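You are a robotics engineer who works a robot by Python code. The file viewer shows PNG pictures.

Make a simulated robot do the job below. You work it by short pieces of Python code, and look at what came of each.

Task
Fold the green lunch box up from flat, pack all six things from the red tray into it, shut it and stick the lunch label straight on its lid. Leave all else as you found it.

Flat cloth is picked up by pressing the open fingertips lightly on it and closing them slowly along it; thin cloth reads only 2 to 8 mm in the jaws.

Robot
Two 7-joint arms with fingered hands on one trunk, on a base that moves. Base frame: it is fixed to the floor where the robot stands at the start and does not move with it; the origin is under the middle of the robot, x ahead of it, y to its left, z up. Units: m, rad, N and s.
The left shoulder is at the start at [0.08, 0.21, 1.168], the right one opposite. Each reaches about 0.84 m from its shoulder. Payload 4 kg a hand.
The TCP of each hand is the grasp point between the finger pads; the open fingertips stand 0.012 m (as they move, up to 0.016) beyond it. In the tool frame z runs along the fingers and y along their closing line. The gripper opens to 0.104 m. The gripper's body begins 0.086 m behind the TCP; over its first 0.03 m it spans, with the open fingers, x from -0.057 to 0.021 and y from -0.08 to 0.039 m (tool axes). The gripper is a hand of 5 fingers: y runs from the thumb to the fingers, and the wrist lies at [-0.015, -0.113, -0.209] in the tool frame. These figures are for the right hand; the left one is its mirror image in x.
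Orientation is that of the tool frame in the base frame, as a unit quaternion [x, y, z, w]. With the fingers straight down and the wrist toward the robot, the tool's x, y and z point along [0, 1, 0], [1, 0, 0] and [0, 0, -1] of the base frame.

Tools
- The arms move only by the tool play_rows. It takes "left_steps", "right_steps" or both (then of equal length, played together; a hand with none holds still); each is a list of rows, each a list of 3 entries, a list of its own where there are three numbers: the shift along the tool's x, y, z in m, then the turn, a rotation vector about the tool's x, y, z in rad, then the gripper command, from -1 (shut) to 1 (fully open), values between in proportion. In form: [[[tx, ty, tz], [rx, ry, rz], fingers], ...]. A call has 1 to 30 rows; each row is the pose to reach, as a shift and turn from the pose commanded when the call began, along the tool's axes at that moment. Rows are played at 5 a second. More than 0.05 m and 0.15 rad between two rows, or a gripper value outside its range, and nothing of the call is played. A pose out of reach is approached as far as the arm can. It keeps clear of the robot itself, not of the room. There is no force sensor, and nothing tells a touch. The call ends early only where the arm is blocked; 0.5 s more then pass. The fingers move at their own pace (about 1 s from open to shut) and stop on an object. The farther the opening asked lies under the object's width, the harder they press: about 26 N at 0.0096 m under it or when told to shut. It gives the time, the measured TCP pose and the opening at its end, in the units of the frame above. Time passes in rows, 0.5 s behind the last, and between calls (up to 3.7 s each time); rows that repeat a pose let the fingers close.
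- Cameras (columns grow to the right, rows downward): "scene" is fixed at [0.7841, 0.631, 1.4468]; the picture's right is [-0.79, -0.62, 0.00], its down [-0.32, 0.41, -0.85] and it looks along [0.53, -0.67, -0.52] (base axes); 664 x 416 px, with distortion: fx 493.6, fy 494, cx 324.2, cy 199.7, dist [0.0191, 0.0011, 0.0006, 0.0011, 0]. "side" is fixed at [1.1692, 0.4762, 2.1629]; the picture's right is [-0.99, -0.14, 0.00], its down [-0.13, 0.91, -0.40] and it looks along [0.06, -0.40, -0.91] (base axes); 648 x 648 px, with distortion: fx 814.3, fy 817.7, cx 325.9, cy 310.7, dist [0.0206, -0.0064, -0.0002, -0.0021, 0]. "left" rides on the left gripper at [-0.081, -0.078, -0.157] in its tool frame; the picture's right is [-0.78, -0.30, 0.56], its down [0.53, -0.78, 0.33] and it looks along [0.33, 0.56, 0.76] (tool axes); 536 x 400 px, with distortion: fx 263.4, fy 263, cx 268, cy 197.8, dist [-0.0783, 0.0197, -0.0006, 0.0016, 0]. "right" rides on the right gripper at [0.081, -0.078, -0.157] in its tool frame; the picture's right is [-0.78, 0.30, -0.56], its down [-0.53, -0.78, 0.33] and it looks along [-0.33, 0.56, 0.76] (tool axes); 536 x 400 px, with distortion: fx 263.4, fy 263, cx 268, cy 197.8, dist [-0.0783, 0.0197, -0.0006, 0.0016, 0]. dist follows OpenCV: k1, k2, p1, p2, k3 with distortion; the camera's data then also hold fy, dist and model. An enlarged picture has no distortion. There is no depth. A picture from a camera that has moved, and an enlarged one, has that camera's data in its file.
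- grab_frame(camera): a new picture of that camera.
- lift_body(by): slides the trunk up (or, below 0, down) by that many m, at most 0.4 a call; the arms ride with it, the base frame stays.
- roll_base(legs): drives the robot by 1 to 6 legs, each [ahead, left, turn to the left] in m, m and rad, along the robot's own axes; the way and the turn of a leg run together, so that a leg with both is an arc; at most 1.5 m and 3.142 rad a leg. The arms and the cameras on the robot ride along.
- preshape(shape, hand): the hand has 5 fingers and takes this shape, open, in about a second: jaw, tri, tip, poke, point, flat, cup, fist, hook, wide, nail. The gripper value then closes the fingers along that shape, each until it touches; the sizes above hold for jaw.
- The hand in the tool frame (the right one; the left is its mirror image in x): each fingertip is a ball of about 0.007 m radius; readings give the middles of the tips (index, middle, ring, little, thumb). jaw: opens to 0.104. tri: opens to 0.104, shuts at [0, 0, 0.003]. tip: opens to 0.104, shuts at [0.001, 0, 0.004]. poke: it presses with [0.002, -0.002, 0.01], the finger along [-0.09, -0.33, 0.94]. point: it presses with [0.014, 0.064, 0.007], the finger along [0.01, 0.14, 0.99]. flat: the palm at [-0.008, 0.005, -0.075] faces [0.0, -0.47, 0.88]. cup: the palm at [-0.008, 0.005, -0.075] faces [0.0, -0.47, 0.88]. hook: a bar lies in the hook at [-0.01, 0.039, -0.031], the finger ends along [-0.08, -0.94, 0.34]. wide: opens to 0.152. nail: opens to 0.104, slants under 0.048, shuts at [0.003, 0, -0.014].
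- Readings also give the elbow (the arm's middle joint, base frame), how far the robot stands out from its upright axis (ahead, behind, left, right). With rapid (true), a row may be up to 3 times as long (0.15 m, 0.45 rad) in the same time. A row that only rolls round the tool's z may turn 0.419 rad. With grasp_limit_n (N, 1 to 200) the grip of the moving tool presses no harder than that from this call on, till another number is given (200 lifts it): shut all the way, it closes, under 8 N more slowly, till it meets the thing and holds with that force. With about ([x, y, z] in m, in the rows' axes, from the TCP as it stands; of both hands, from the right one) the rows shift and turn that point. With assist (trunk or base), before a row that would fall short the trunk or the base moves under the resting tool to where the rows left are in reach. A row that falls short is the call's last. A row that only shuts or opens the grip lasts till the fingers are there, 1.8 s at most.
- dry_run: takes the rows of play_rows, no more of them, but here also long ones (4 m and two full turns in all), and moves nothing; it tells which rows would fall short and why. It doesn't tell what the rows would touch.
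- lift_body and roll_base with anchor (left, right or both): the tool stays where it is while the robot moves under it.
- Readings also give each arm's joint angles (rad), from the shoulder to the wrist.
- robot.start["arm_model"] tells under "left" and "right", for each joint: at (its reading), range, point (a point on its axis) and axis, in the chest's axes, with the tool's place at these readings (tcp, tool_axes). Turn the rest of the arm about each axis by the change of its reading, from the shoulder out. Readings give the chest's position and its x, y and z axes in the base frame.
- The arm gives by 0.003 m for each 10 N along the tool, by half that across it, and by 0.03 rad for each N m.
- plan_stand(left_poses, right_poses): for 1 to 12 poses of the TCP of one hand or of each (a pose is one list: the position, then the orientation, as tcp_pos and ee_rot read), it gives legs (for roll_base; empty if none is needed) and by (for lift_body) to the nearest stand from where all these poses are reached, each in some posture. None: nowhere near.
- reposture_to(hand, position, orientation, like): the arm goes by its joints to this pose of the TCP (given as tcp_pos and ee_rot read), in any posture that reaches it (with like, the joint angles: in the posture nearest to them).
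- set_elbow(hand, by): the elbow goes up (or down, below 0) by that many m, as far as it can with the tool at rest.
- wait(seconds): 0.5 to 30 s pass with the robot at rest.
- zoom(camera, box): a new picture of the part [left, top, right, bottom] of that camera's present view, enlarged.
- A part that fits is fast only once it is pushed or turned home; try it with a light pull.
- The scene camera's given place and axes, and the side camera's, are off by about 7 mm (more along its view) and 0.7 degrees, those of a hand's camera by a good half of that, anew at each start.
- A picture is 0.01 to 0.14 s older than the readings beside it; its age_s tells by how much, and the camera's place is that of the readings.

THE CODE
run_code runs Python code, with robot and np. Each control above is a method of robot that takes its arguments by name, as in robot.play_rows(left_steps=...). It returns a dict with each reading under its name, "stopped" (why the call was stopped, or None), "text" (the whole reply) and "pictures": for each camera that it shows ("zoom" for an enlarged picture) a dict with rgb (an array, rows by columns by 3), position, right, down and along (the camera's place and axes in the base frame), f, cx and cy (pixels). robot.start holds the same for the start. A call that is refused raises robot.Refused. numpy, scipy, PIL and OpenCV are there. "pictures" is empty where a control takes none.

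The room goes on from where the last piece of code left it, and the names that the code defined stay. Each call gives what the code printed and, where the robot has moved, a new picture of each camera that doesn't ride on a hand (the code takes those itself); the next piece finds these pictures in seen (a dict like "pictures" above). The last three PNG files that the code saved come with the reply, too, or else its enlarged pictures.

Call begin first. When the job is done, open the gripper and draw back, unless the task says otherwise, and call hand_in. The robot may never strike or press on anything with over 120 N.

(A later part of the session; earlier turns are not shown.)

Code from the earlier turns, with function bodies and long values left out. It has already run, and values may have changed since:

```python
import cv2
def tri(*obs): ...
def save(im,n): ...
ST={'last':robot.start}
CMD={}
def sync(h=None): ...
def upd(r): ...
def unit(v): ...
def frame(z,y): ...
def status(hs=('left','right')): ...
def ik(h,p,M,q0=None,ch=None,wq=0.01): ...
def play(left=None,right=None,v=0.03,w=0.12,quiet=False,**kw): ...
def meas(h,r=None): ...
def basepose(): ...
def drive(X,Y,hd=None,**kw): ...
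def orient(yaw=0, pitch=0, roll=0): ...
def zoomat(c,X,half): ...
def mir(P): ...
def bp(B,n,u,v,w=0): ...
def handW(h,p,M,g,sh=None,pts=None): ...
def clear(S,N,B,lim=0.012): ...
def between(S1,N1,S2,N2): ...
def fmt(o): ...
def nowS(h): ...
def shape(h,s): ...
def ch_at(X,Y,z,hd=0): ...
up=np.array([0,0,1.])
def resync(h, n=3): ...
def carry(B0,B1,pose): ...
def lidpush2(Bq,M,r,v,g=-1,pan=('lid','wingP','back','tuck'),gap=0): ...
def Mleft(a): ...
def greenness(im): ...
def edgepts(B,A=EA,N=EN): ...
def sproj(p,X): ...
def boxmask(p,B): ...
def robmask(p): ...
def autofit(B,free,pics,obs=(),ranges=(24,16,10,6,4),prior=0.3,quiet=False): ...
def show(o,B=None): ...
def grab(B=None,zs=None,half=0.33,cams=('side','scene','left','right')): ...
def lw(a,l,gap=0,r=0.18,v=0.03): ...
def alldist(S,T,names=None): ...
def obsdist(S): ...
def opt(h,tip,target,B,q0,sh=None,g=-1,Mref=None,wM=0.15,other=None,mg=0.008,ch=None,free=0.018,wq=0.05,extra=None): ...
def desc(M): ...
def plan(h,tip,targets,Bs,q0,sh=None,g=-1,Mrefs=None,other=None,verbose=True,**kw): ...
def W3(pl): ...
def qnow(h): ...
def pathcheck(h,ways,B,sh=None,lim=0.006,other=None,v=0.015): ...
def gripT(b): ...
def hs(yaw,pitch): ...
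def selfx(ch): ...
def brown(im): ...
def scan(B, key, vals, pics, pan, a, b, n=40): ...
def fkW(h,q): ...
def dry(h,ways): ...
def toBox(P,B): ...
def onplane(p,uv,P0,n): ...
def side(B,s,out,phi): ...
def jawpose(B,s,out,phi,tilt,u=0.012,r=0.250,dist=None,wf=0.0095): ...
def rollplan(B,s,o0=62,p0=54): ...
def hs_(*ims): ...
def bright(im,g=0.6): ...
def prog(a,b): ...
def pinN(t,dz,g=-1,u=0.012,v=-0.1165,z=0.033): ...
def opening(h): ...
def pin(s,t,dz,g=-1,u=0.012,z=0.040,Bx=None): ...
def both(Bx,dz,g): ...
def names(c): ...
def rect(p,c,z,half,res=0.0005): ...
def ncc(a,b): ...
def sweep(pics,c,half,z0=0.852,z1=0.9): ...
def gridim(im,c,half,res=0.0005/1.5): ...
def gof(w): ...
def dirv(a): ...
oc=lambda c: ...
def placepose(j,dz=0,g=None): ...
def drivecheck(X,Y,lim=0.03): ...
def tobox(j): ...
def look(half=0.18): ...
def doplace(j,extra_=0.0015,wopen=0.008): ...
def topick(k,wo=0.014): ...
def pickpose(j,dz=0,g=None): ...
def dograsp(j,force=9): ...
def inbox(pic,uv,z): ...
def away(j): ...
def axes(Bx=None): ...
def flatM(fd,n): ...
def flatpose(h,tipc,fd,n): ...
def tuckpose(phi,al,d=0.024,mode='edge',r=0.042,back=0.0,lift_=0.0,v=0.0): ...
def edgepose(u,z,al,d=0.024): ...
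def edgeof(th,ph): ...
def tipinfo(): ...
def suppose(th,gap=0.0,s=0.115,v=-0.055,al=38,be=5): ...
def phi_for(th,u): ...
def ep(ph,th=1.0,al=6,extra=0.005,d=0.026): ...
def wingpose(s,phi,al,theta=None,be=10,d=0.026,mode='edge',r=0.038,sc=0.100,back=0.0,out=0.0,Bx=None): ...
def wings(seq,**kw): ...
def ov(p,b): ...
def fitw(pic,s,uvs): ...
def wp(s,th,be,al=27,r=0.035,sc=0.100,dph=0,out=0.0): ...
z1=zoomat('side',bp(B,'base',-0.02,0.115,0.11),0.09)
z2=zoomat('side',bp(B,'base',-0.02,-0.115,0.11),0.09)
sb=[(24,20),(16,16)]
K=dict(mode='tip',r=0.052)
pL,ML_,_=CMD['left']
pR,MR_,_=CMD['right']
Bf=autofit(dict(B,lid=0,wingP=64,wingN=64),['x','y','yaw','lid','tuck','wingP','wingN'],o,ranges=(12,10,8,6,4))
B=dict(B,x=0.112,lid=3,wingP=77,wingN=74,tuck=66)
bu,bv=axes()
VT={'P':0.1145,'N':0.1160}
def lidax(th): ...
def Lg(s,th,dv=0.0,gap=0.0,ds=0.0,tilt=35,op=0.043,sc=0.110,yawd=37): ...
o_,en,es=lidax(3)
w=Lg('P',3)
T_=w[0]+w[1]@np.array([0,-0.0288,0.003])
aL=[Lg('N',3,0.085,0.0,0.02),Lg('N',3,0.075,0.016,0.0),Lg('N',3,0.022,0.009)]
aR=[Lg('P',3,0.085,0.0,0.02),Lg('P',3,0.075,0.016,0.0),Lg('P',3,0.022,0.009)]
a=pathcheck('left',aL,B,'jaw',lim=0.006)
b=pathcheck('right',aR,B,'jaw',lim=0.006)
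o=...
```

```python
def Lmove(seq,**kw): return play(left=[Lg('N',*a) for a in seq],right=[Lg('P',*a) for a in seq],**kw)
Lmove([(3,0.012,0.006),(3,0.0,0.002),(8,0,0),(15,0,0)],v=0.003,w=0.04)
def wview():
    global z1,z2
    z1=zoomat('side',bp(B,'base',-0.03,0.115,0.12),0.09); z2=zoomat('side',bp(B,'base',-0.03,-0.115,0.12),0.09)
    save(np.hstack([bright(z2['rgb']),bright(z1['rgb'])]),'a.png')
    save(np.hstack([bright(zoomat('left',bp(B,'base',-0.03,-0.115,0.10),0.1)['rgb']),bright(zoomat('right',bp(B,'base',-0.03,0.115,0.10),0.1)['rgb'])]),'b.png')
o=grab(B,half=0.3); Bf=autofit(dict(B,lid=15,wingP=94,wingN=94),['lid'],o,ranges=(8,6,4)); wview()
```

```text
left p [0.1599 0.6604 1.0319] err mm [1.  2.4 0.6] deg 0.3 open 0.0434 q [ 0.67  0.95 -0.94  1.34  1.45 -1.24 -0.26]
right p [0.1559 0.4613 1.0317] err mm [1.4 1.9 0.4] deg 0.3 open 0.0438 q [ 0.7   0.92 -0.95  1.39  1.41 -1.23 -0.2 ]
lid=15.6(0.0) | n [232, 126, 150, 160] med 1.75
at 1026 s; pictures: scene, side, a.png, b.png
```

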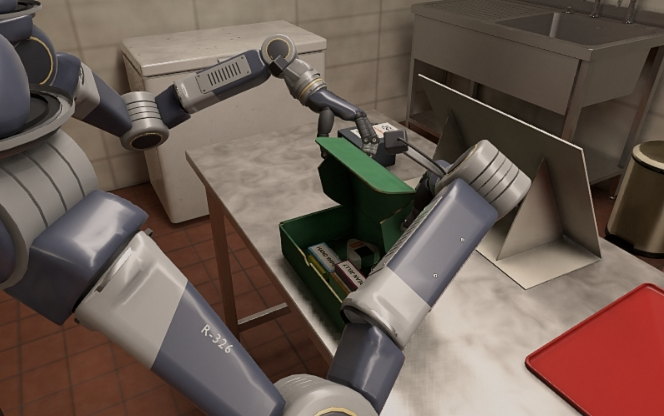

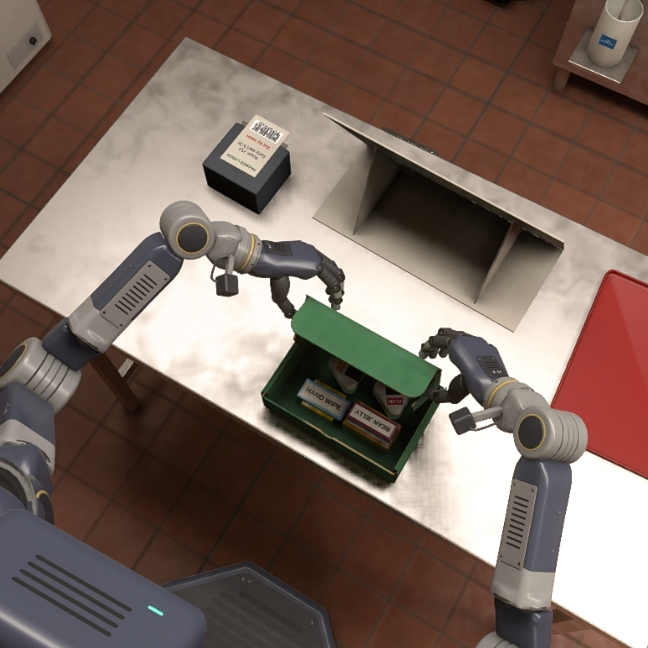

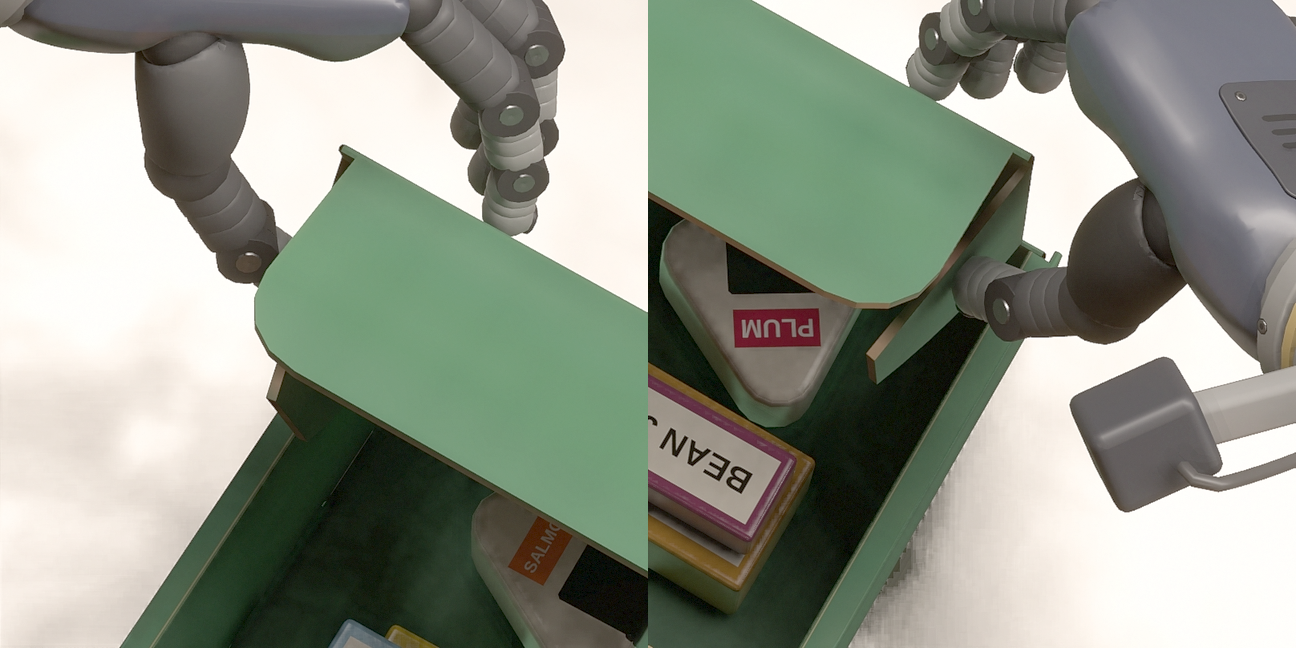

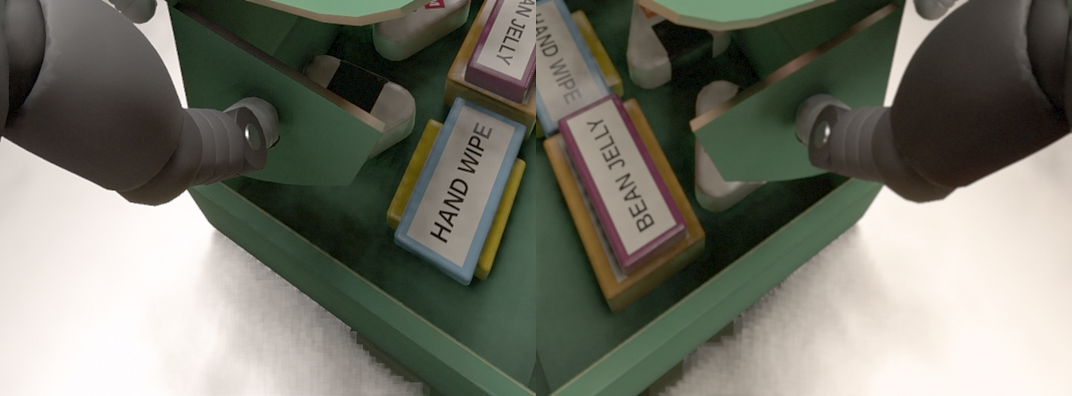

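```python
def cor(pic,uv,s_):
    b=dict(B,lid=Bf['lid']); zc=bp(dict(b,wingP=95),'wingP',-0.1525-s_,0.175,0)[2]; return inbox(pic,uv,zc)
vN=[cor(z2,(269,400),0.1245),cor(z2,(298,438),0.0675)]; vP=[cor(z1,(228,359),0.1245),cor(z1,(231,383),0.0675)]
print(vN,vP)
dN=float(np.clip(0.1095+np.mean([v_[1] for v_ in vN]),0,0.01))*0.0335/0.063; dP=float(np.clip(0.1085-np.mean([v_[1] for v_ in vP]),0,0.01))*0.0335/0.063
print(dN,dP)
VT={'N':VT['N']+dN,'P':VT['P']+dP}
Lmove([(20,0,0),(27,0,0),(34,0,0),(40,0,0)],v=0.004,w=0.04)
o=grab(B,half=0.3); Bf=autofit(dict(B,lid=40,wingP=93,wingN=93),['lid'],o,ranges=(10,8,6,4))
if Bf['lid']>36:
    Lmove([(47,0,0),(55,0,0)],v=0.004,w=0.04)
    o=grab(B,half=0.3); Bf=autofit(dict(B,lid=55,wingP=93,wingN=93),['x','y','yaw','lid','tuck'],o,ranges=(10,8,6,4))
show(o,Bf)
```

```text
[array([ 0.0143, -0.1023,  0.1771]), array([ 0.0022, -0.1034,  0.1219])] [array([0.0114, 0.1001, 0.1771]), array([-0.0005,  0.1002,  0.1219])]
0.003536111111111113 0.004440079365079371
left p [0.1161 0.6631 1.0075] err mm [-1.2  0.6  1.7] deg 0.1 open 0.0417 q [ 0.95  0.54 -1.01  1.7   1.29 -1.06 -0.65]
right p [0.1148 0.4557 1.0062] err mm [ 2.1 -0.2  0.4] deg 0.2 open 0.0421 q [ 1.    0.51 -1.04  1.74  1.23 -1.04 -0.61]
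lid=37.9(0.0) | n [114, 101, 114, 186] med 2.25
left p [0.0984 0.6631 0.9835] err mm [-0.5  0.3  0.7] deg 0.3 open 0.0431 q [ 1.16  0.23 -1.07  1.76  1.32 -1.03 -1.13]
right p [0.0949 0.4576 0.9845] err mm [0.5 1.3 1.7] deg 0.1 open 0.0432 q [ 1.24  0.17 -1.12  1.8   1.25 -1.03 -1.12]
x=0.1066 y=0.5586 yaw=-181.4(0.1) lid=52.3(0.1) tuck=64.2(0.4) | n [117, 105, 121, 177] med 1.74
at 1032 s; pictures: scene, side, a.png, b.png, c.png
```

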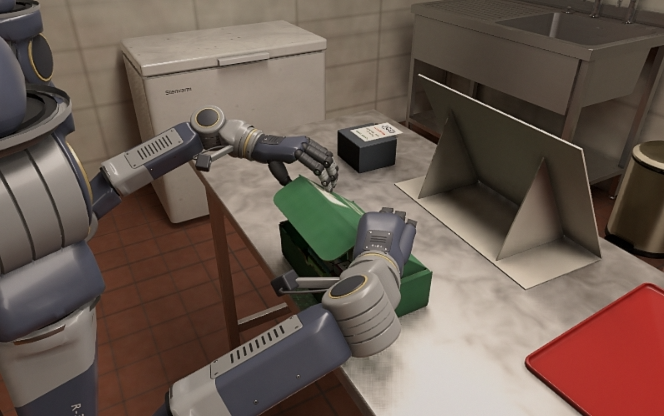

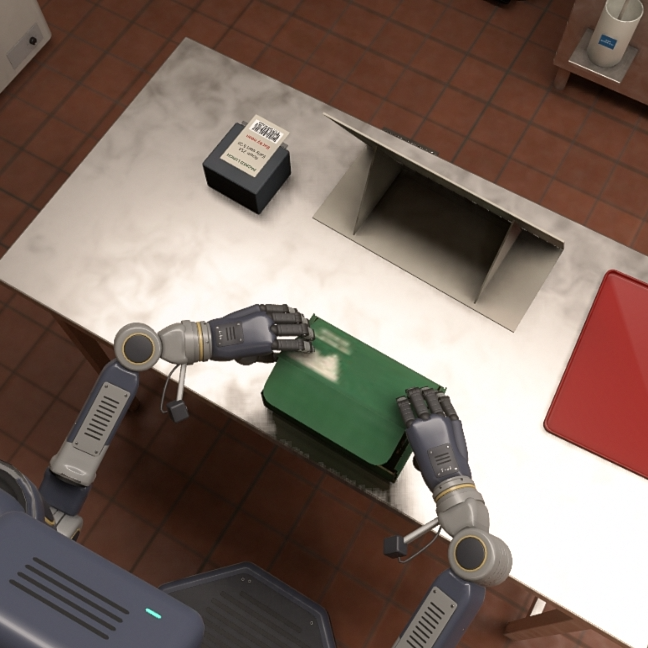

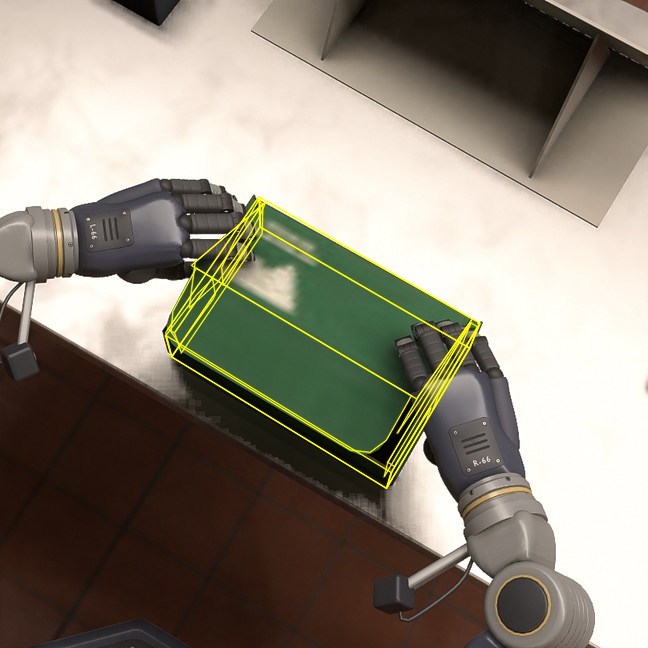

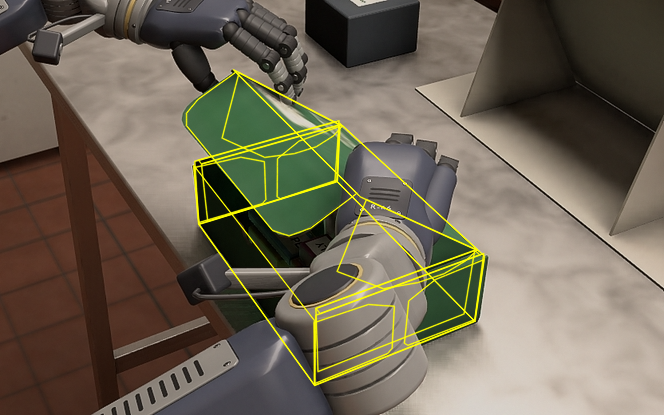

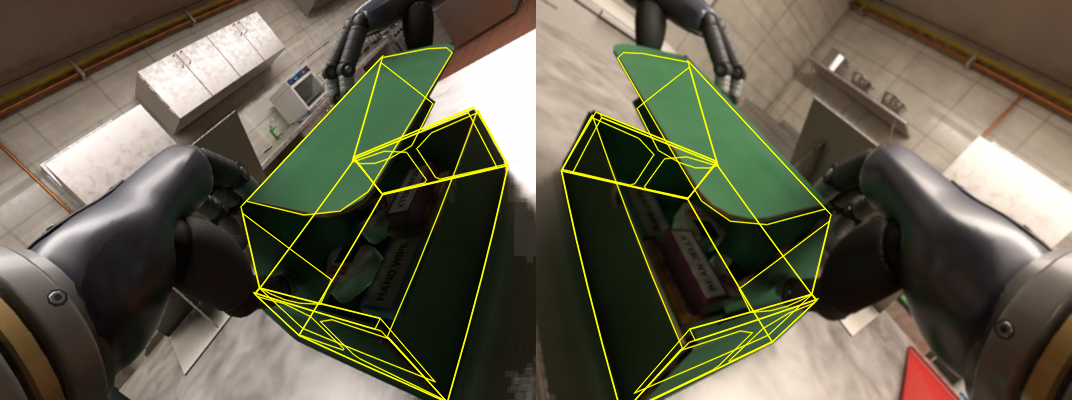

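```python
def Lp(s,th,vI,sI,yawd,tilt,op,gap=0.0):
    sg=1 if s=='P' else -1; o_,en,es=lidax(th); ev=sg*bv; a=np.radians(yawd); t=np.radians(tilt)
    y=-en*np.cos(a)-ev*np.sin(a); zh=en*np.sin(a)-ev*np.cos(a); z=zh*np.sin(t)-es*np.cos(t); M=frame(z,y); hw=(op+0.0145)/2
    I=M@np.array([0.006*sg,hw,0.004])
    return (o_+en*(-0.009-gap)+ev*vI+es*sI-I,M,gof(op))
o_,en,es=lidax(55); IV={}
for s,h,sg in (('P','right',1),('N','left',-1)):
    p,M,g=CMD[h]; I=p+M@np.array([0.006*sg,0.02875,0.004])-o_; IV[s]=(I@bv*sg,I@es); print(s,np.round([I@en,I@bv,I@es],4))
st=[(45,38,0.046),(55,44,0.05),(65,50,0.055),(75,56,0.06)]
wr_=[Lp('P',55,*IV['P'],*a) for a in st]; wl_=[Lp('N',55,*IV['N'],*a) for a in st]
for th in (55,70,90):
    w=Lp('P',th,*IV['P'],75,56,0.06); q,e,a,pts=ik('right',w[0],w[1],qnow('right')); S,N=handW('right',*w,'jaw',pts)
    print(th,np.round(q,1),round(e,4),fmt(clear(S,N,dict(B,lid=th,wingP=90,wingN=90,tuck=95),0.02)))
z1=zoomat('right',bp(B,'base',0.0,-0.115,0.075),0.08); z2=zoomat('left',bp(B,'base',0.0,0.115,0.075),0.08)
def br2(im,g=0.45): return (255*(im/255.)**g).astype(np.uint8)
if play(left=wl_,right=wr_,v=0.005,w=0.06):
    play(left=[Lp('N',55,*IV['N'],75,56,0.06,0.02)],v=0.005,quiet=True)
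    p,M,g=CMD['left']; play(left=[(p+up*0.03-bv*0.06,M,g)],v=0.02,quiet=True)
    o=grab(B,half=0.3); Bf=autofit(dict(B,lid=54,wingP=90,wingN=90),['x','y','yaw','lid','tuck'],o,ranges=(10,8,6,4))
    show(o,Bf)
    save(np.hstack([br2(zoomat('left',bp(B,'base',0.0,-0.115,0.08),0.11)['rgb']),br2(zoomat('right',bp(B,'base',0.0,0.115,0.08),0.11)['rgb'])]),'a.png')
```

```text
P [-0.009   0.08    0.1126]
N [-0.009  -0.0805  0.1126]
55 [ 0.7  0.9 -1.   1.4  1.5 -1.5 -1. ] 0.0 lid:index2+0
70 [ 0.9  0.7 -1.1  1.6  1.4 -1.3 -1.2] 0.0 lid:index2+0
90 [ 1.2  0.4 -1.2  1.7  1.2 -1.2 -1.6] 0.0 lid:index2+0
left p [0.1109 0.6763 0.9936] err mm [ 0.5 -1.  -0.2] deg 0.3 open 0.0614 q [ 0.7   0.97 -1.03  1.31  1.6  -1.45 -1.03]
right p [0.1063 0.4425 0.994 ] err mm [1.1 1.1 0.2] deg 0.3 open 0.0598 q [ 0.75  0.96 -1.07  1.37  1.59 -1.41 -0.98]
x=0.1078 y=0.5587 yaw=-180.8(0.1) lid=54.4(0.1) tuck=58.8(0.4) | n [228, 105, 252, 169] med 1.39
at 1038 s; pictures: scene, side, b.png, c.png, a.png
```

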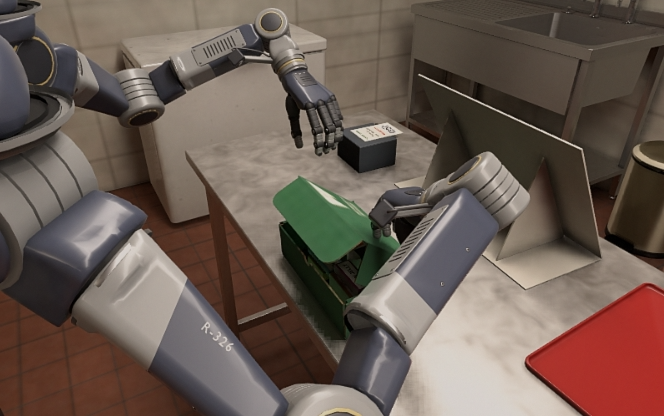

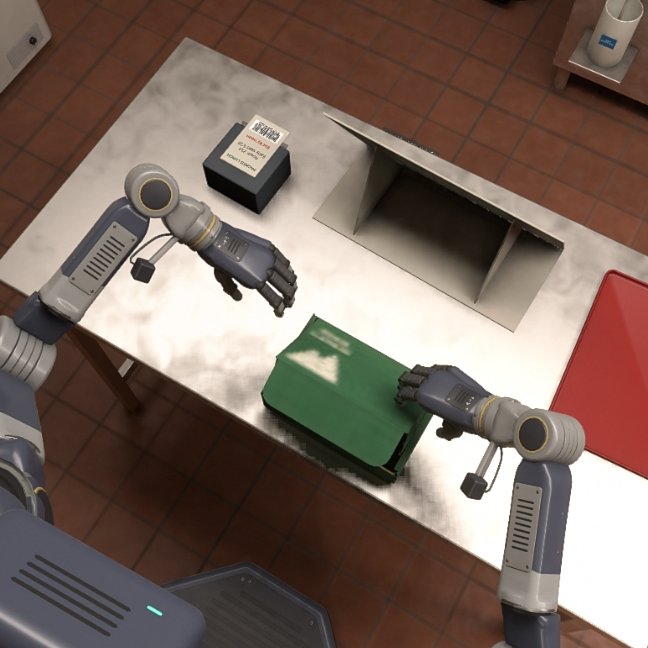

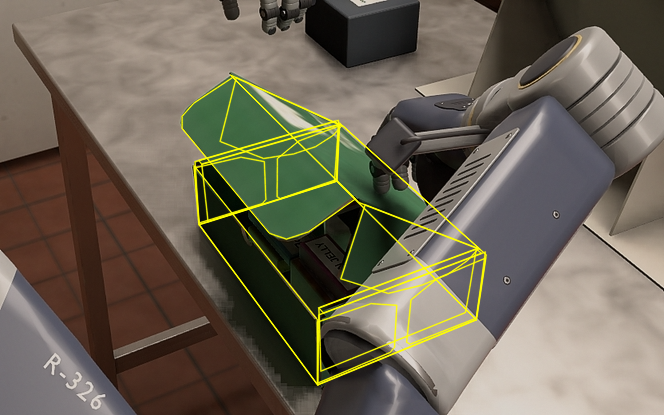

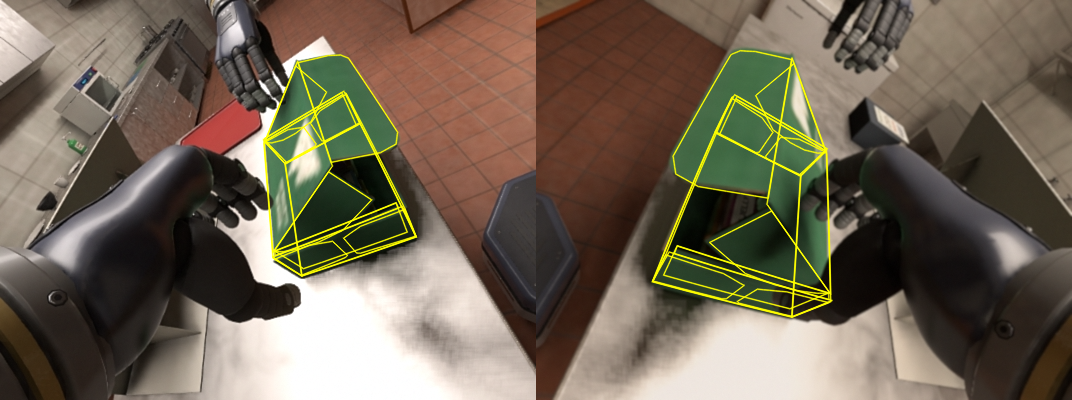

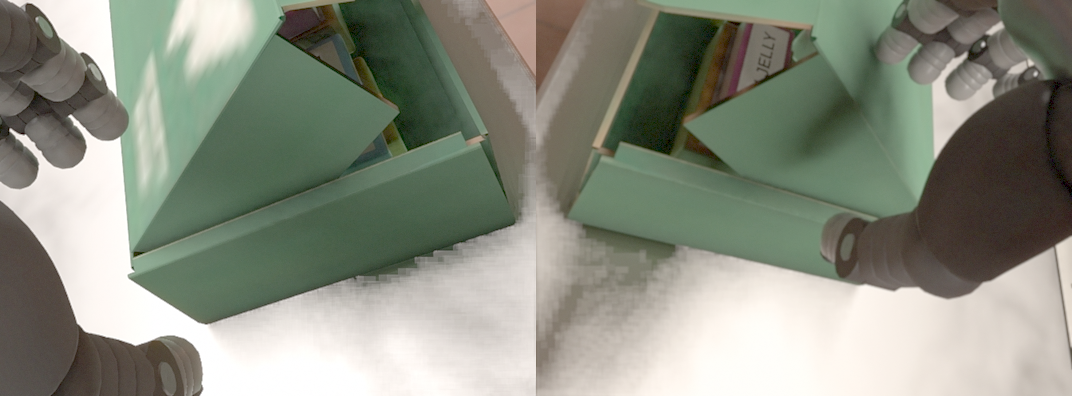

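```python
B=dict(Bf,wingP=89,wingN=89); bu,bv=axes(); print(B)
o_,en,es=lidax(B['lid']); p,M,g=CMD['right']; I=p+M@np.array([0.006,0.03725,0.004])-o_; print(np.round([I@en,I@bv,I@es],4)); IV['P']=(I@bv,I@es); GAP=-0.009-I@en
shape('left','poke'); r=upd(robot.wait(seconds=1.0)); print(np.round(np.array(r['left_fingertips'])*1000,1).tolist(), CMD['left'][2])
PK=np.array(r['left_fingertips'][0])
def tk(th,ph,r=0.044,v=-0.02,gap=0.0,yaw=-35,pitch=42):
    b=dict(B,lid=th,tuck=ph); M=orient(yaw,pitch,0); c=bp(b,'tuck',-0.307-r,v,-0.0015-0.0065-gap)
    return (c-M@PK,M,1.0),b
q=qnow('left')
for a in ((55,58,0.044,-0.02,0.02),(55,60),(56,75),(57,90),(59,102),(66,102),(70,100,0.036)):
    w,b=tk(*a); q,e,a_,pts=ik('left',w[0],w[1],q); S,N=handW('left',*w,'poke',pts)
    print(a,np.round(q,1),round(e,4),fmt(clear(S,N,b,0.02)),between(S,N,*nowS('right')))
```

```text
{'x': 0.10779115320186264, 'y': 0.5586844669816601, 'yaw': -180.84858372831488, 'back': 89.0, 'lid': 54.37628486783921, 'wingP': 89, 'wingN': 89, 'tuck': 58.81345103751571, 'beP': 90, 'beN': 93, 'dz': 0, 'pitch': 0, 'roll': 0, 'front': 89, 'feN': 92, 'feP': 90, 'outP': 90, 'strP': 92, 'innP': 88, 'outN': 90, 'strN': 92, 'innN': 88}
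[-0.0099  0.0796  0.1098]
[[-1.9, 0.7, 3.7], [8.7, -4.3, -47.2], [25.0, -8.0, -55.0], [37.5, -9.0, -61.5], [-6.1, -2.3, -40.9]] 1.0
(55, 58, 0.044, -0.02, 0.02) [ 0.7 -0.4 -0.8  2.2  0.7 -0.9 -0.9] 0.0  ('index2', 'index1', 118)
(55, 60) [ 0.7 -0.4 -0.7  2.2  0.8 -0.8 -1. ] 0.0 tuck:index2+1 ('middle0', 'index0', 112)
(56, 75) [ 0.7 -0.4 -0.7  2.1  0.8 -0.8 -1.1] 0.0 tuck:index2+1 ('middle0', 'index1', 109)
(57, 90) [ 0.7 -0.4 -0.7  2.1  0.8 -0.8 -1.1] 0.0 lid:ring0+12 tuck:index2+1 ('middle0', 'index1', 106)
(59, 102) [ 0.7 -0.4 -0.7  2.   0.9 -0.8 -1.1] 0.0 lid:ring0+2 tuck:ring0+1 ('middle0', 'index1', 102)
(66, 102) [ 0.7 -0.4 -0.6  2.   1.  -0.7 -1.3] 0.0 front:index2+19 lid:ring0-4 tuck:ring0-5 ('middle0', 'index1', 106)
(70, 100, 0.036) [ 0.7 -0.4 -0.6  2.   1.  -0.7 -1.3] 0.0 front:index2+16 lid:ring1-1 tuck:ring1-1 ('middle0', 'index1', 108)
at 1040 s; pictures: scene, side
```

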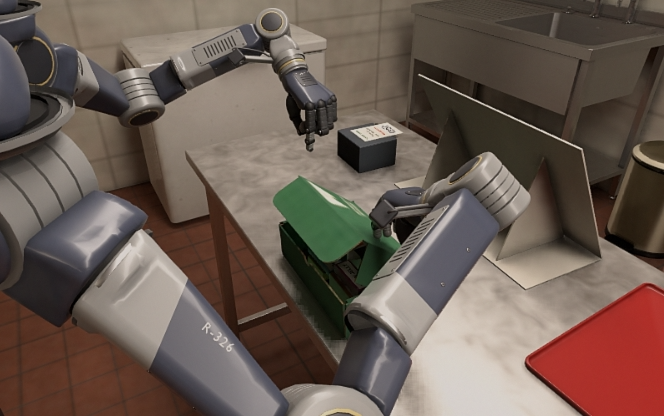

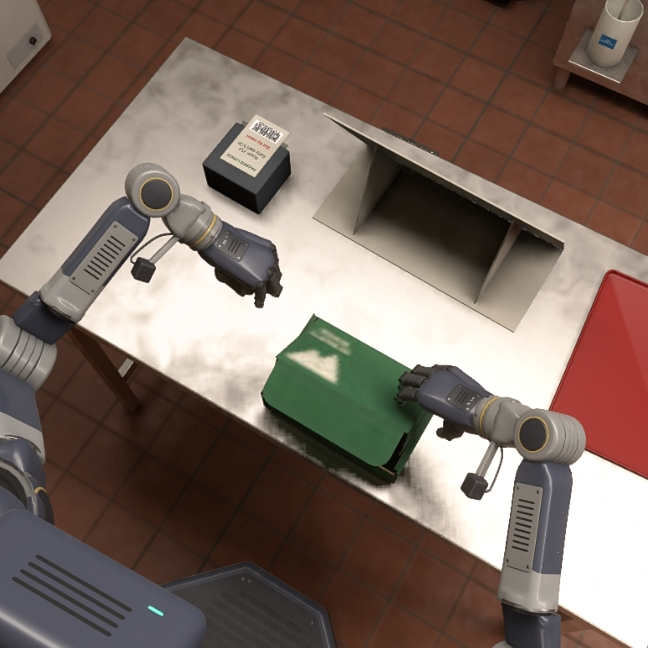

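```python
for yw,pt in ((-20,62),(-25,70),(-10,60)):
    q=qnow('left'); print(yw,pt)
    for a in ((55,60),(57,90),(66,102),(72,100,0.032)):
        w,b=tk(*a,yaw=yw,pitch=pt); q,e,a_,pts=ik('left',w[0],w[1],q); S,N=handW('left',*w,'poke',pts)
        print('  ',a,np.round(q,1),round(e,4),fmt(clear(S,N,b,0.02)),between(S,N,*nowS('right')), np.round(S[list(N).index('elbow')][:3],2))
Xf=bp(B,'base',0.08,0.10,0.072)
z1=zoomat('right',Xf,0.05); z2=zoomat('side',Xf,0.05); z3=zoomat('scene',bp(B,'base',0.08,-0.0,0.072),0.14)
save(np.hstack([cv2.resize(br2(z1['rgb']),(868,648)),br2(z2['rgb'])]),'a.png'); save(br2(z3['rgb']),'b.png')
```

```text
-20 62
   (55, 60) [ 0.8 -0.8 -0.7  2.   1.7 -0.7 -2.2] 0.0 tuck:index2+1 ('index2', 'index1', 112) [-0.39  0.64  1.05]
   (57, 90) [ 0.9 -0.8 -0.7  1.9  1.8 -0.7 -2.3] 0.0 tuck:index2+1 ('index2', 'index1', 110) [-0.38  0.64  1.04]
   (66, 102) [ 0.9 -0.7 -0.7  1.8  1.8 -0.8 -2.4] 0.0 front:index2+19 lid:middle0+14 tuck:index2+1 ('index2', 'index2', 118) [-0.37  0.64  1.03]
   (72, 100, 0.032) [ 0.9 -0.7 -0.6  1.7  1.9 -0.8 -2.4] 0.0 front:index2+14 lid:middle0+12 tuck:index2+1 ('index2', 'index2', 120) [-0.37  0.64  1.03]
-25 70
   (55, 60) [ 0.9 -0.7 -0.6  1.9  1.8 -0.9 -2.3] 0.0 tuck:index2+1 ('index2', 'index1', 112) [-0.38  0.65  1.03]
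   (57, 90) [ 0.9 -0.7 -0.6  1.7  1.9 -1.  -2.3] 0.0 tuck:index2+1 ('index2', 'index1', 110) [-0.36  0.65  1.02]
   (66, 102) [ 1.  -0.6 -0.6  1.6  1.9 -1.  -2.4] 0.0 front:index2+19 lid:middle0+18 tuck:index2+1 ('index2', 'index2', 119) [-0.35  0.65  1.  ]
   (72, 100, 0.032) [ 1.  -0.6 -0.6  1.6  1.9 -1.  -2.4] 0.0 front:index2+14 lid:ring0+15 tuck:index2+1 ('index2', 'index2', 121) [-0.35  0.65  1.  ]
-10 60
   (55, 60) [ 0.9 -1.  -0.7  2.   1.8 -0.6 -2.5] 0.0 tuck:index2+0 ('index2', 'index1', 111) [-0.4   0.6   1.09]
   (57, 90) [ 1.  -1.  -0.7  1.9  1.8 -0.7 -2.5] 0.0 tuck:index2+0 ('index2', 'index1', 109) [-0.39  0.6   1.07]
   (66, 102) [ 1.  -0.9 -0.7  1.8  1.9 -0.7 -2.6] 0.0 front:index2+19 lid:middle0+16 tuck:index2+0 ('index2', 'index2', 118) [-0.38  0.6   1.06]
   (72, 100, 0.032) [ 1.  -0.9 -0.7  1.7  1.9 -0.8 -2.6] 0.0 front:index2+14 lid:middle0+14 tuck:index2-0 ('index2', 'index2', 120) [-0.38  0.6   1.05]
at 1040 s; pictures: a.png, b.png
```

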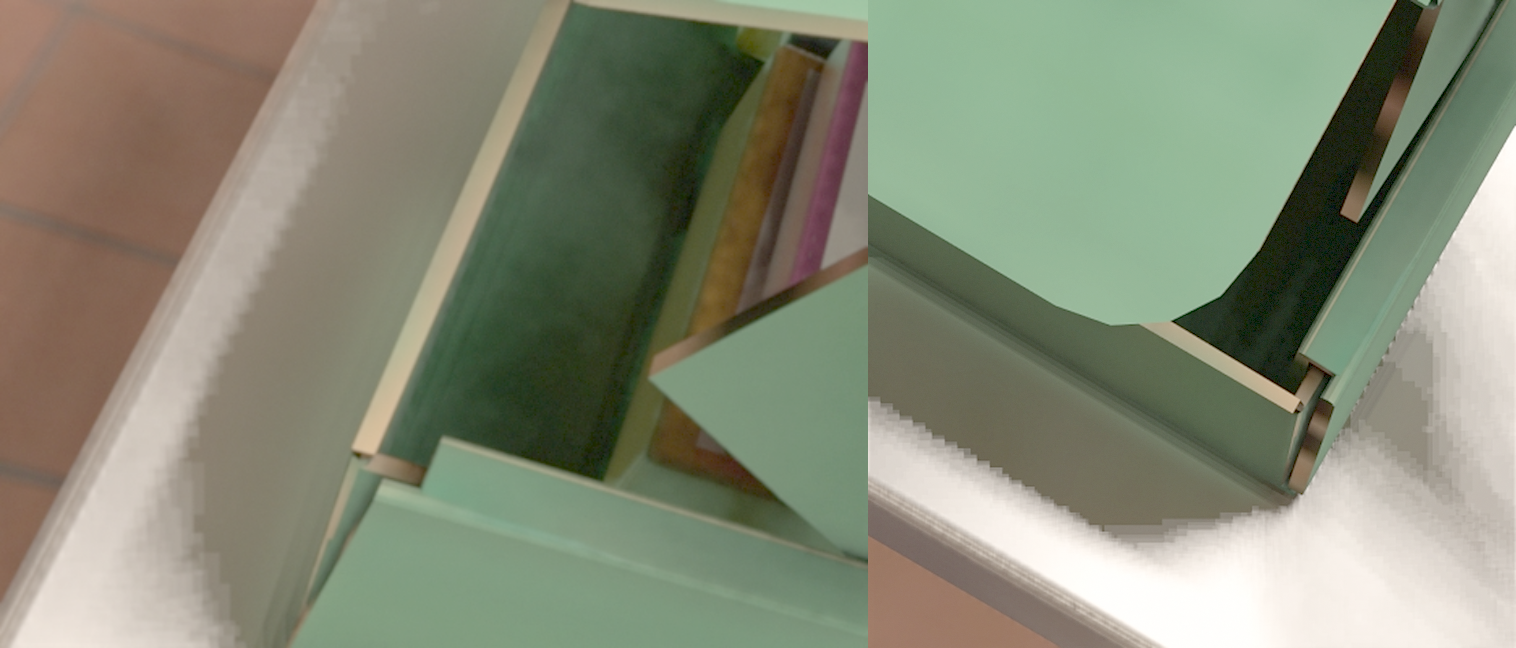

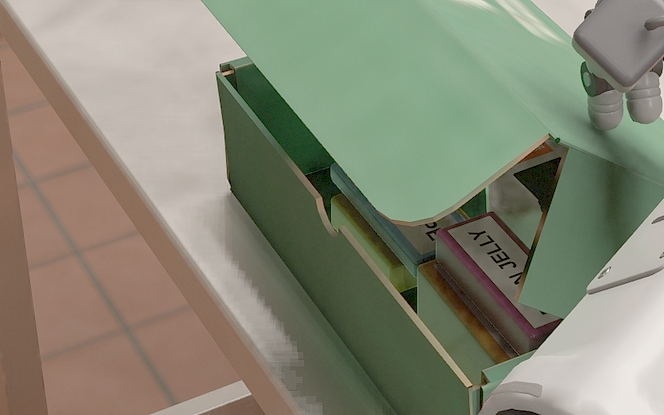

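```python
t=tri((z1,(378/1.62,453/1.62)),(z2,(1301-868,401))); print('front inner top corner',np.round(toBox(t[0],B),4),t[1])
ch=ch_at(-0.49,0.56,1.262)
w=CMD['right']; print(np.round(ik('right',w[0],w[1],qnow('right'),ch)[0],1))
q=qnow('left')
for a in ((55,60),(57,90),(66,102),(72,100,0.032)):
    w,b=tk(*a,yaw=-28,pitch=60); q,e,a_,pts=ik('left',w[0],w[1],q,ch); S,N=handW('left',*w,'poke',pts)
    print('  ',a,np.round(q,1),round(e,4),fmt(clear(S,N,b,0.02)), np.round(S[list(N).index('elbow')][:3],2))
p,M,g=CMD['left']; play(left=[(p+up*0.03-bv*0.03,M,g)],v=0.02,quiet=True)
cr=[c.copy() if hasattr(c,'copy') else c for c in CMD['right']]
r=upd(robot.roll_base(legs=[[-0.085,0,0]],anchor='right')); print(r['stopped'],basepose())
sync('left'); status(); resync('left')
```

```text
front inner top corner [0.0816 0.1191 0.0718] [0.0003, 0.0003]
[ 0.5  1.1 -1.   0.9  1.7 -1.4 -1.2]
   (55, 60) [ 0.8 -0.2 -0.9  1.8  1.5 -0.4 -1.7] 0.0 tuck:index2+1 [-0.39  0.72  1.  ]
   (57, 90) [ 0.9 -0.2 -0.9  1.7  1.7 -0.5 -1.9] 0.0 tuck:index2+1 [-0.38  0.72  0.99]
   (66, 102) [ 0.9 -0.2 -1.   1.6  1.9 -0.5 -2.1] 0.0 front:index2+19 lid:middle0+11 tuck:index2+1 [-0.38  0.71  0.98]
   (72, 100, 0.032) [ 0.9 -0.2 -1.   1.6  1.9 -0.5 -2.1] 0.0 front:index2+14 lid:ring0+8 tuck:index2+1 [-0.38  0.71  0.98]
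None [-0.4901  0.5554  0.0565]
left p [0.0404 0.7676 1.0715] err mm [0. 0. 0.] deg 0.0 open 0.0 q [ 0.78  1.17 -0.93  1.18  1.74 -1.66 -1.1 ]
right p [0.1076 0.444  0.9944] err mm [2.4 2.6 0.6] deg 0.2 open 0.0595 q [ 0.5   1.12 -0.96  0.9   1.65 -1.41 -1.18]
at 1045 s; pictures: scene, side
```

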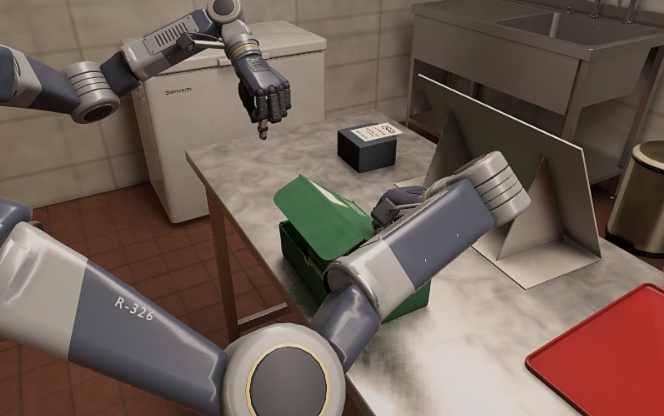

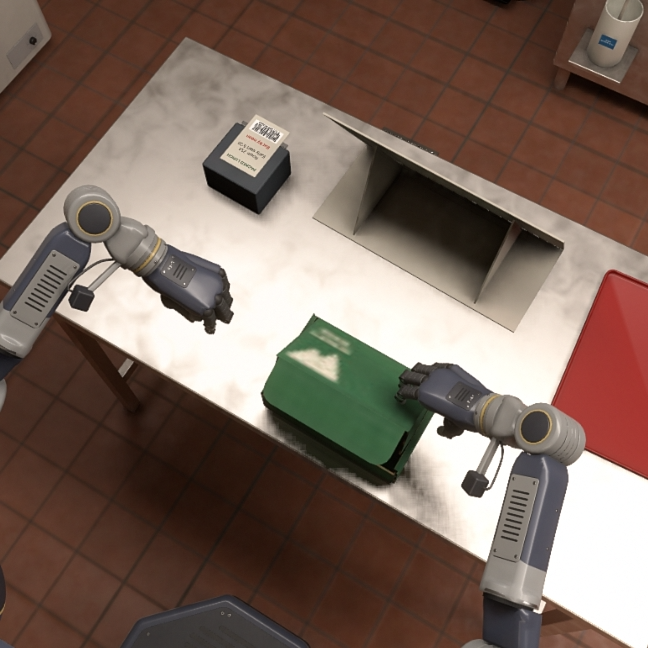

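```python
o=grab(B,half=0.3); Bf=autofit(B,['x','y','yaw','lid','tuck'],o,ranges=(8,6,4))
KT=dict(yaw=-28,pitch=58)
w0=tk(54.4,Bf['tuck'],gap=0.008,**KT)[0]
aL=[(np.array([-0.03,0.70,1.07]),orient(-45,35,0),1),(w0[0]+bu*0.02+up*0.04,w0[1],1),w0]
if pathcheck('left',aL,Bf,'poke',lim=0.004,other=nowS('right')) and play(left=aL,v=0.02):
    play(left=[tk(54.4,ph,**KT)[0] for ph in (60,68,76,84,92)],v=0.003)
    o=grab(B,half=0.3); Bf=autofit(dict(B,tuck=88,lid=55),['x','y','yaw','lid','tuck'],o,ranges=(10,8,6,4))
    show(o,Bf)
```

```text
x=0.1092 y=0.5583 yaw=-180.6(0.1) lid=53.3(0.1) tuck=57.3(0.3) | n [202, 84, 165, 173] med 1.19
path left clear  q_end [ 1.  -0.3 -1.   1.9  1.3 -0.5 -1.5]
left p [0.0156 0.5831 1.0158] err mm [-0.7 -0.2 -1.6] deg 0.5 open 0.0 q [ 1.18 -0.47 -1.06  1.88  1.23 -0.69 -1.58]
left p [0.031  0.585  0.9861] err mm [-0.6  1.9 -0.2] deg 0.3 open 0.0 q [ 1.24 -0.42 -1.09  1.75  1.36 -0.68 -1.72]
x=0.1123 y=0.5590 yaw=-181.3(0.1) lid=55.6(0.1) tuck=82.9(0.4) | n [179, 56, 90, 148] med 1.28
at 1053 s; pictures: scene, side, a.png, b.png, c.png
```

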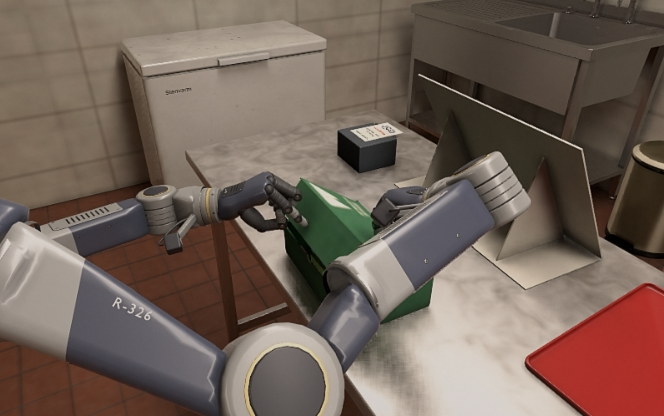

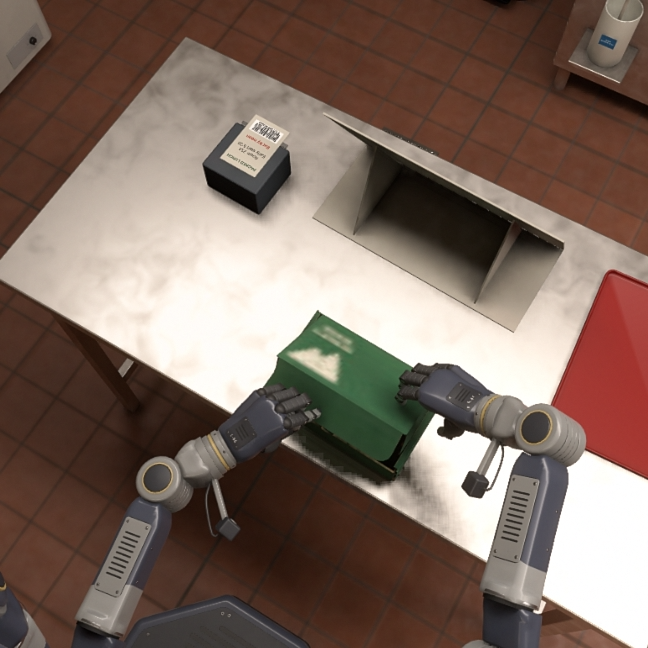

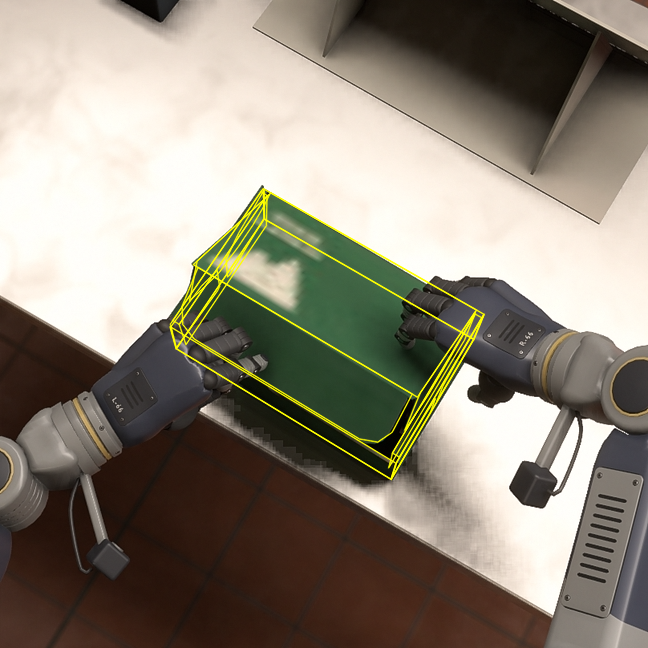

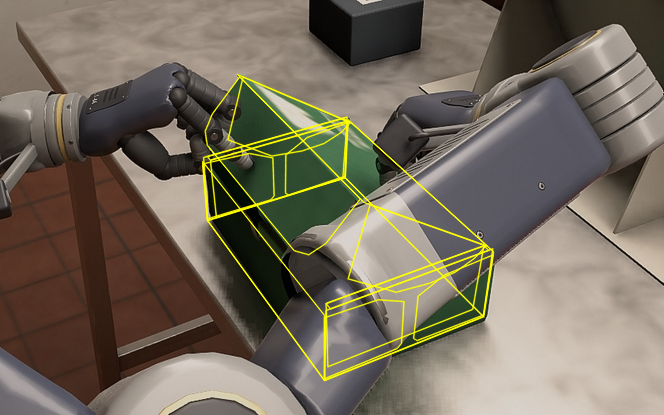

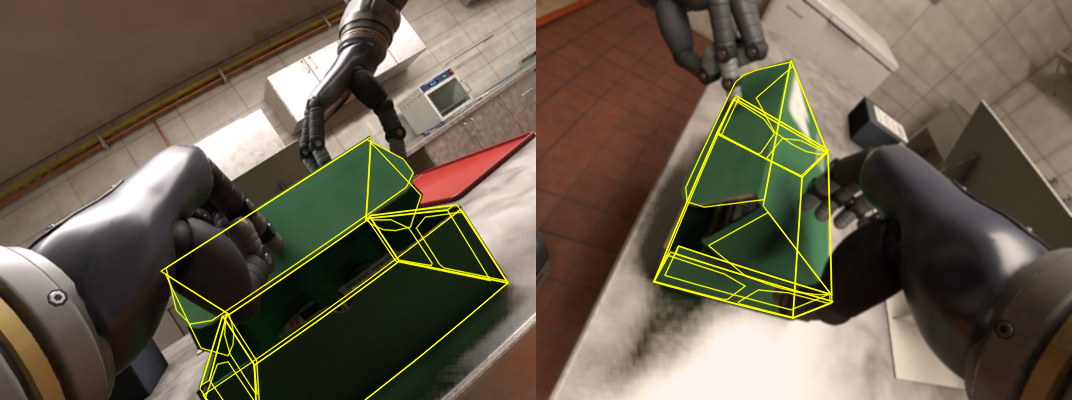

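```python
B=dict(Bf); bu,bv=axes()
def ridx():
    o_,en,es=lidax(B['lid']); pm,Mm=meas('right'); I=pm+Mm@np.array(ST['last']['right_fingertips'][0])-o_; return np.round([I@en,I@bv,I@es],4)
def lidx(b):
    pm,Mm=meas('left'); c=pm+Mm@np.array(ST['last']['left_fingertips'][0]); o_=bp(b,'tuck',-0.307,0,0); er=unit(bp(b,'tuck',-0.407,0,0)-o_); en=unit(bp(b,'tuck',-0.307,0,0.1)-o_); c=c-o_; return np.round([c@en,c@bv,c@er],4)
print(ridx(),lidx(B))
th=B['lid']; RP=(0.06,0.048,75,56,0.06)
w=Lp('P',th,*RP); q,e,a,pts=ik('right',w[0],w[1],qnow('right')); S,N=handW('right',*w,'jaw',pts); print(np.round(q,1),round(e,4),fmt(clear(S,N,B,0.015)))
w=Lp('P',90,*RP); q,e,a,pts=ik('right',w[0],w[1],qnow('right')); S,N=handW('right',*w,'jaw',pts); print(np.round(q,1),round(e,4),fmt(clear(S,N,dict(B,lid=90),0.015)))
```

```text
[-0.0136  0.0788  0.11  ] [-0.0059 -0.0212  0.0475]
[ 0.3  1.2 -0.9  0.4  1.7 -1.4 -1.4] 0.0 lid:index2+0 wingP:thumb2+12 outP:thumb2+13 strP:thumb2+13
[ 0.6  0.8 -1.   1.1  1.5 -0.9 -1.7] 0.0 lid:index2+0 beP:thumb2+5 wingP:thumb2+12 outP:thumb2+5 strP:thumb2+8 innP:thumb2+14
at 1053 s; pictures: none, as the robot has not moved
```

```python
RP=(0.068,0.048,76,42,0.06)
for t_ in (th,72,90):
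    w=Lp('P',t_,*RP); q,e,a,pts=ik('right',w[0],w[1],qnow('right')); S,N=handW('right',*w,'jaw',pts); print(np.round(q,1),round(e,4),fmt(clear(S,N,dict(B,lid=t_),0.015)),between(S,N,*nowS('left')))
wr_=[Lp('P',th,0.078,0.108,75,56,0.06,0.009),Lp('P',th,*RP,0.008)]
if pathcheck('right',wr_,B,'jaw',lim=0.003) and play(right=wr_,v=0.008,w=0.06):
    print(ridx())
    eR=meas('right')[0]-CMD['right'][0]
    def Rp(th,gap=0.0):
        w=Lp('P',th,*RP,gap); return (w[0]-eR,w[1],w[2])
    play(right=[Rp(th,0.002),Rp(th,-0.0005)],v=0.002); print(ridx())
    o=grab(B,half=0.3); Bf=autofit(B,['x','y','yaw','lid','tuck'],o,ranges=(8,6,4))
```

```text
[ 0.5  1.1 -1.   0.9  1.6 -1.2 -1.4] 0.0 lid:index2+0 ('index0', 'index2', 128)
[ 0.6  0.9 -1.   1.1  1.4 -1.  -1.5] 0.0 lid:index2+0 outP:thumb2+14 strP:thumb2+15 ('index0', 'index2', 111)
[ 0.7  0.6 -1.   1.3  1.4 -0.8 -1.9] 0.0 lid:index2+0 beP:thumb2+13 outP:thumb2+13 ('index0', 'index2', 99)
path right clear  q_end [ 0.4  1.1 -1.   0.8  1.6 -1.2 -1.4]
right p [0.1644 0.4524 0.9637] err mm [ 2.9  0.4 -0.1] deg 0.4 open 0.059 q [ 0.43  1.09 -0.94  0.83  1.55 -1.18 -1.37]
[-0.0189  0.0673  0.0455]
right p [0.157  0.4513 0.9583] err mm [ 3.3 -0.4  1.3] deg 0.4 open 0.059 q [ 0.45  1.06 -0.95  0.88  1.54 -1.17 -1.35]
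[-0.0102  0.0685  0.0484]
x=0.1159 y=0.5573 yaw=-182.2(0.1) lid=56.9(0.1) tuck=77.5(0.2) | n [169, 60, 68, 177] med 1.17
at 1057 s; pictures: scene, side, 1262_zoom.png, 1263_zoom.png
```

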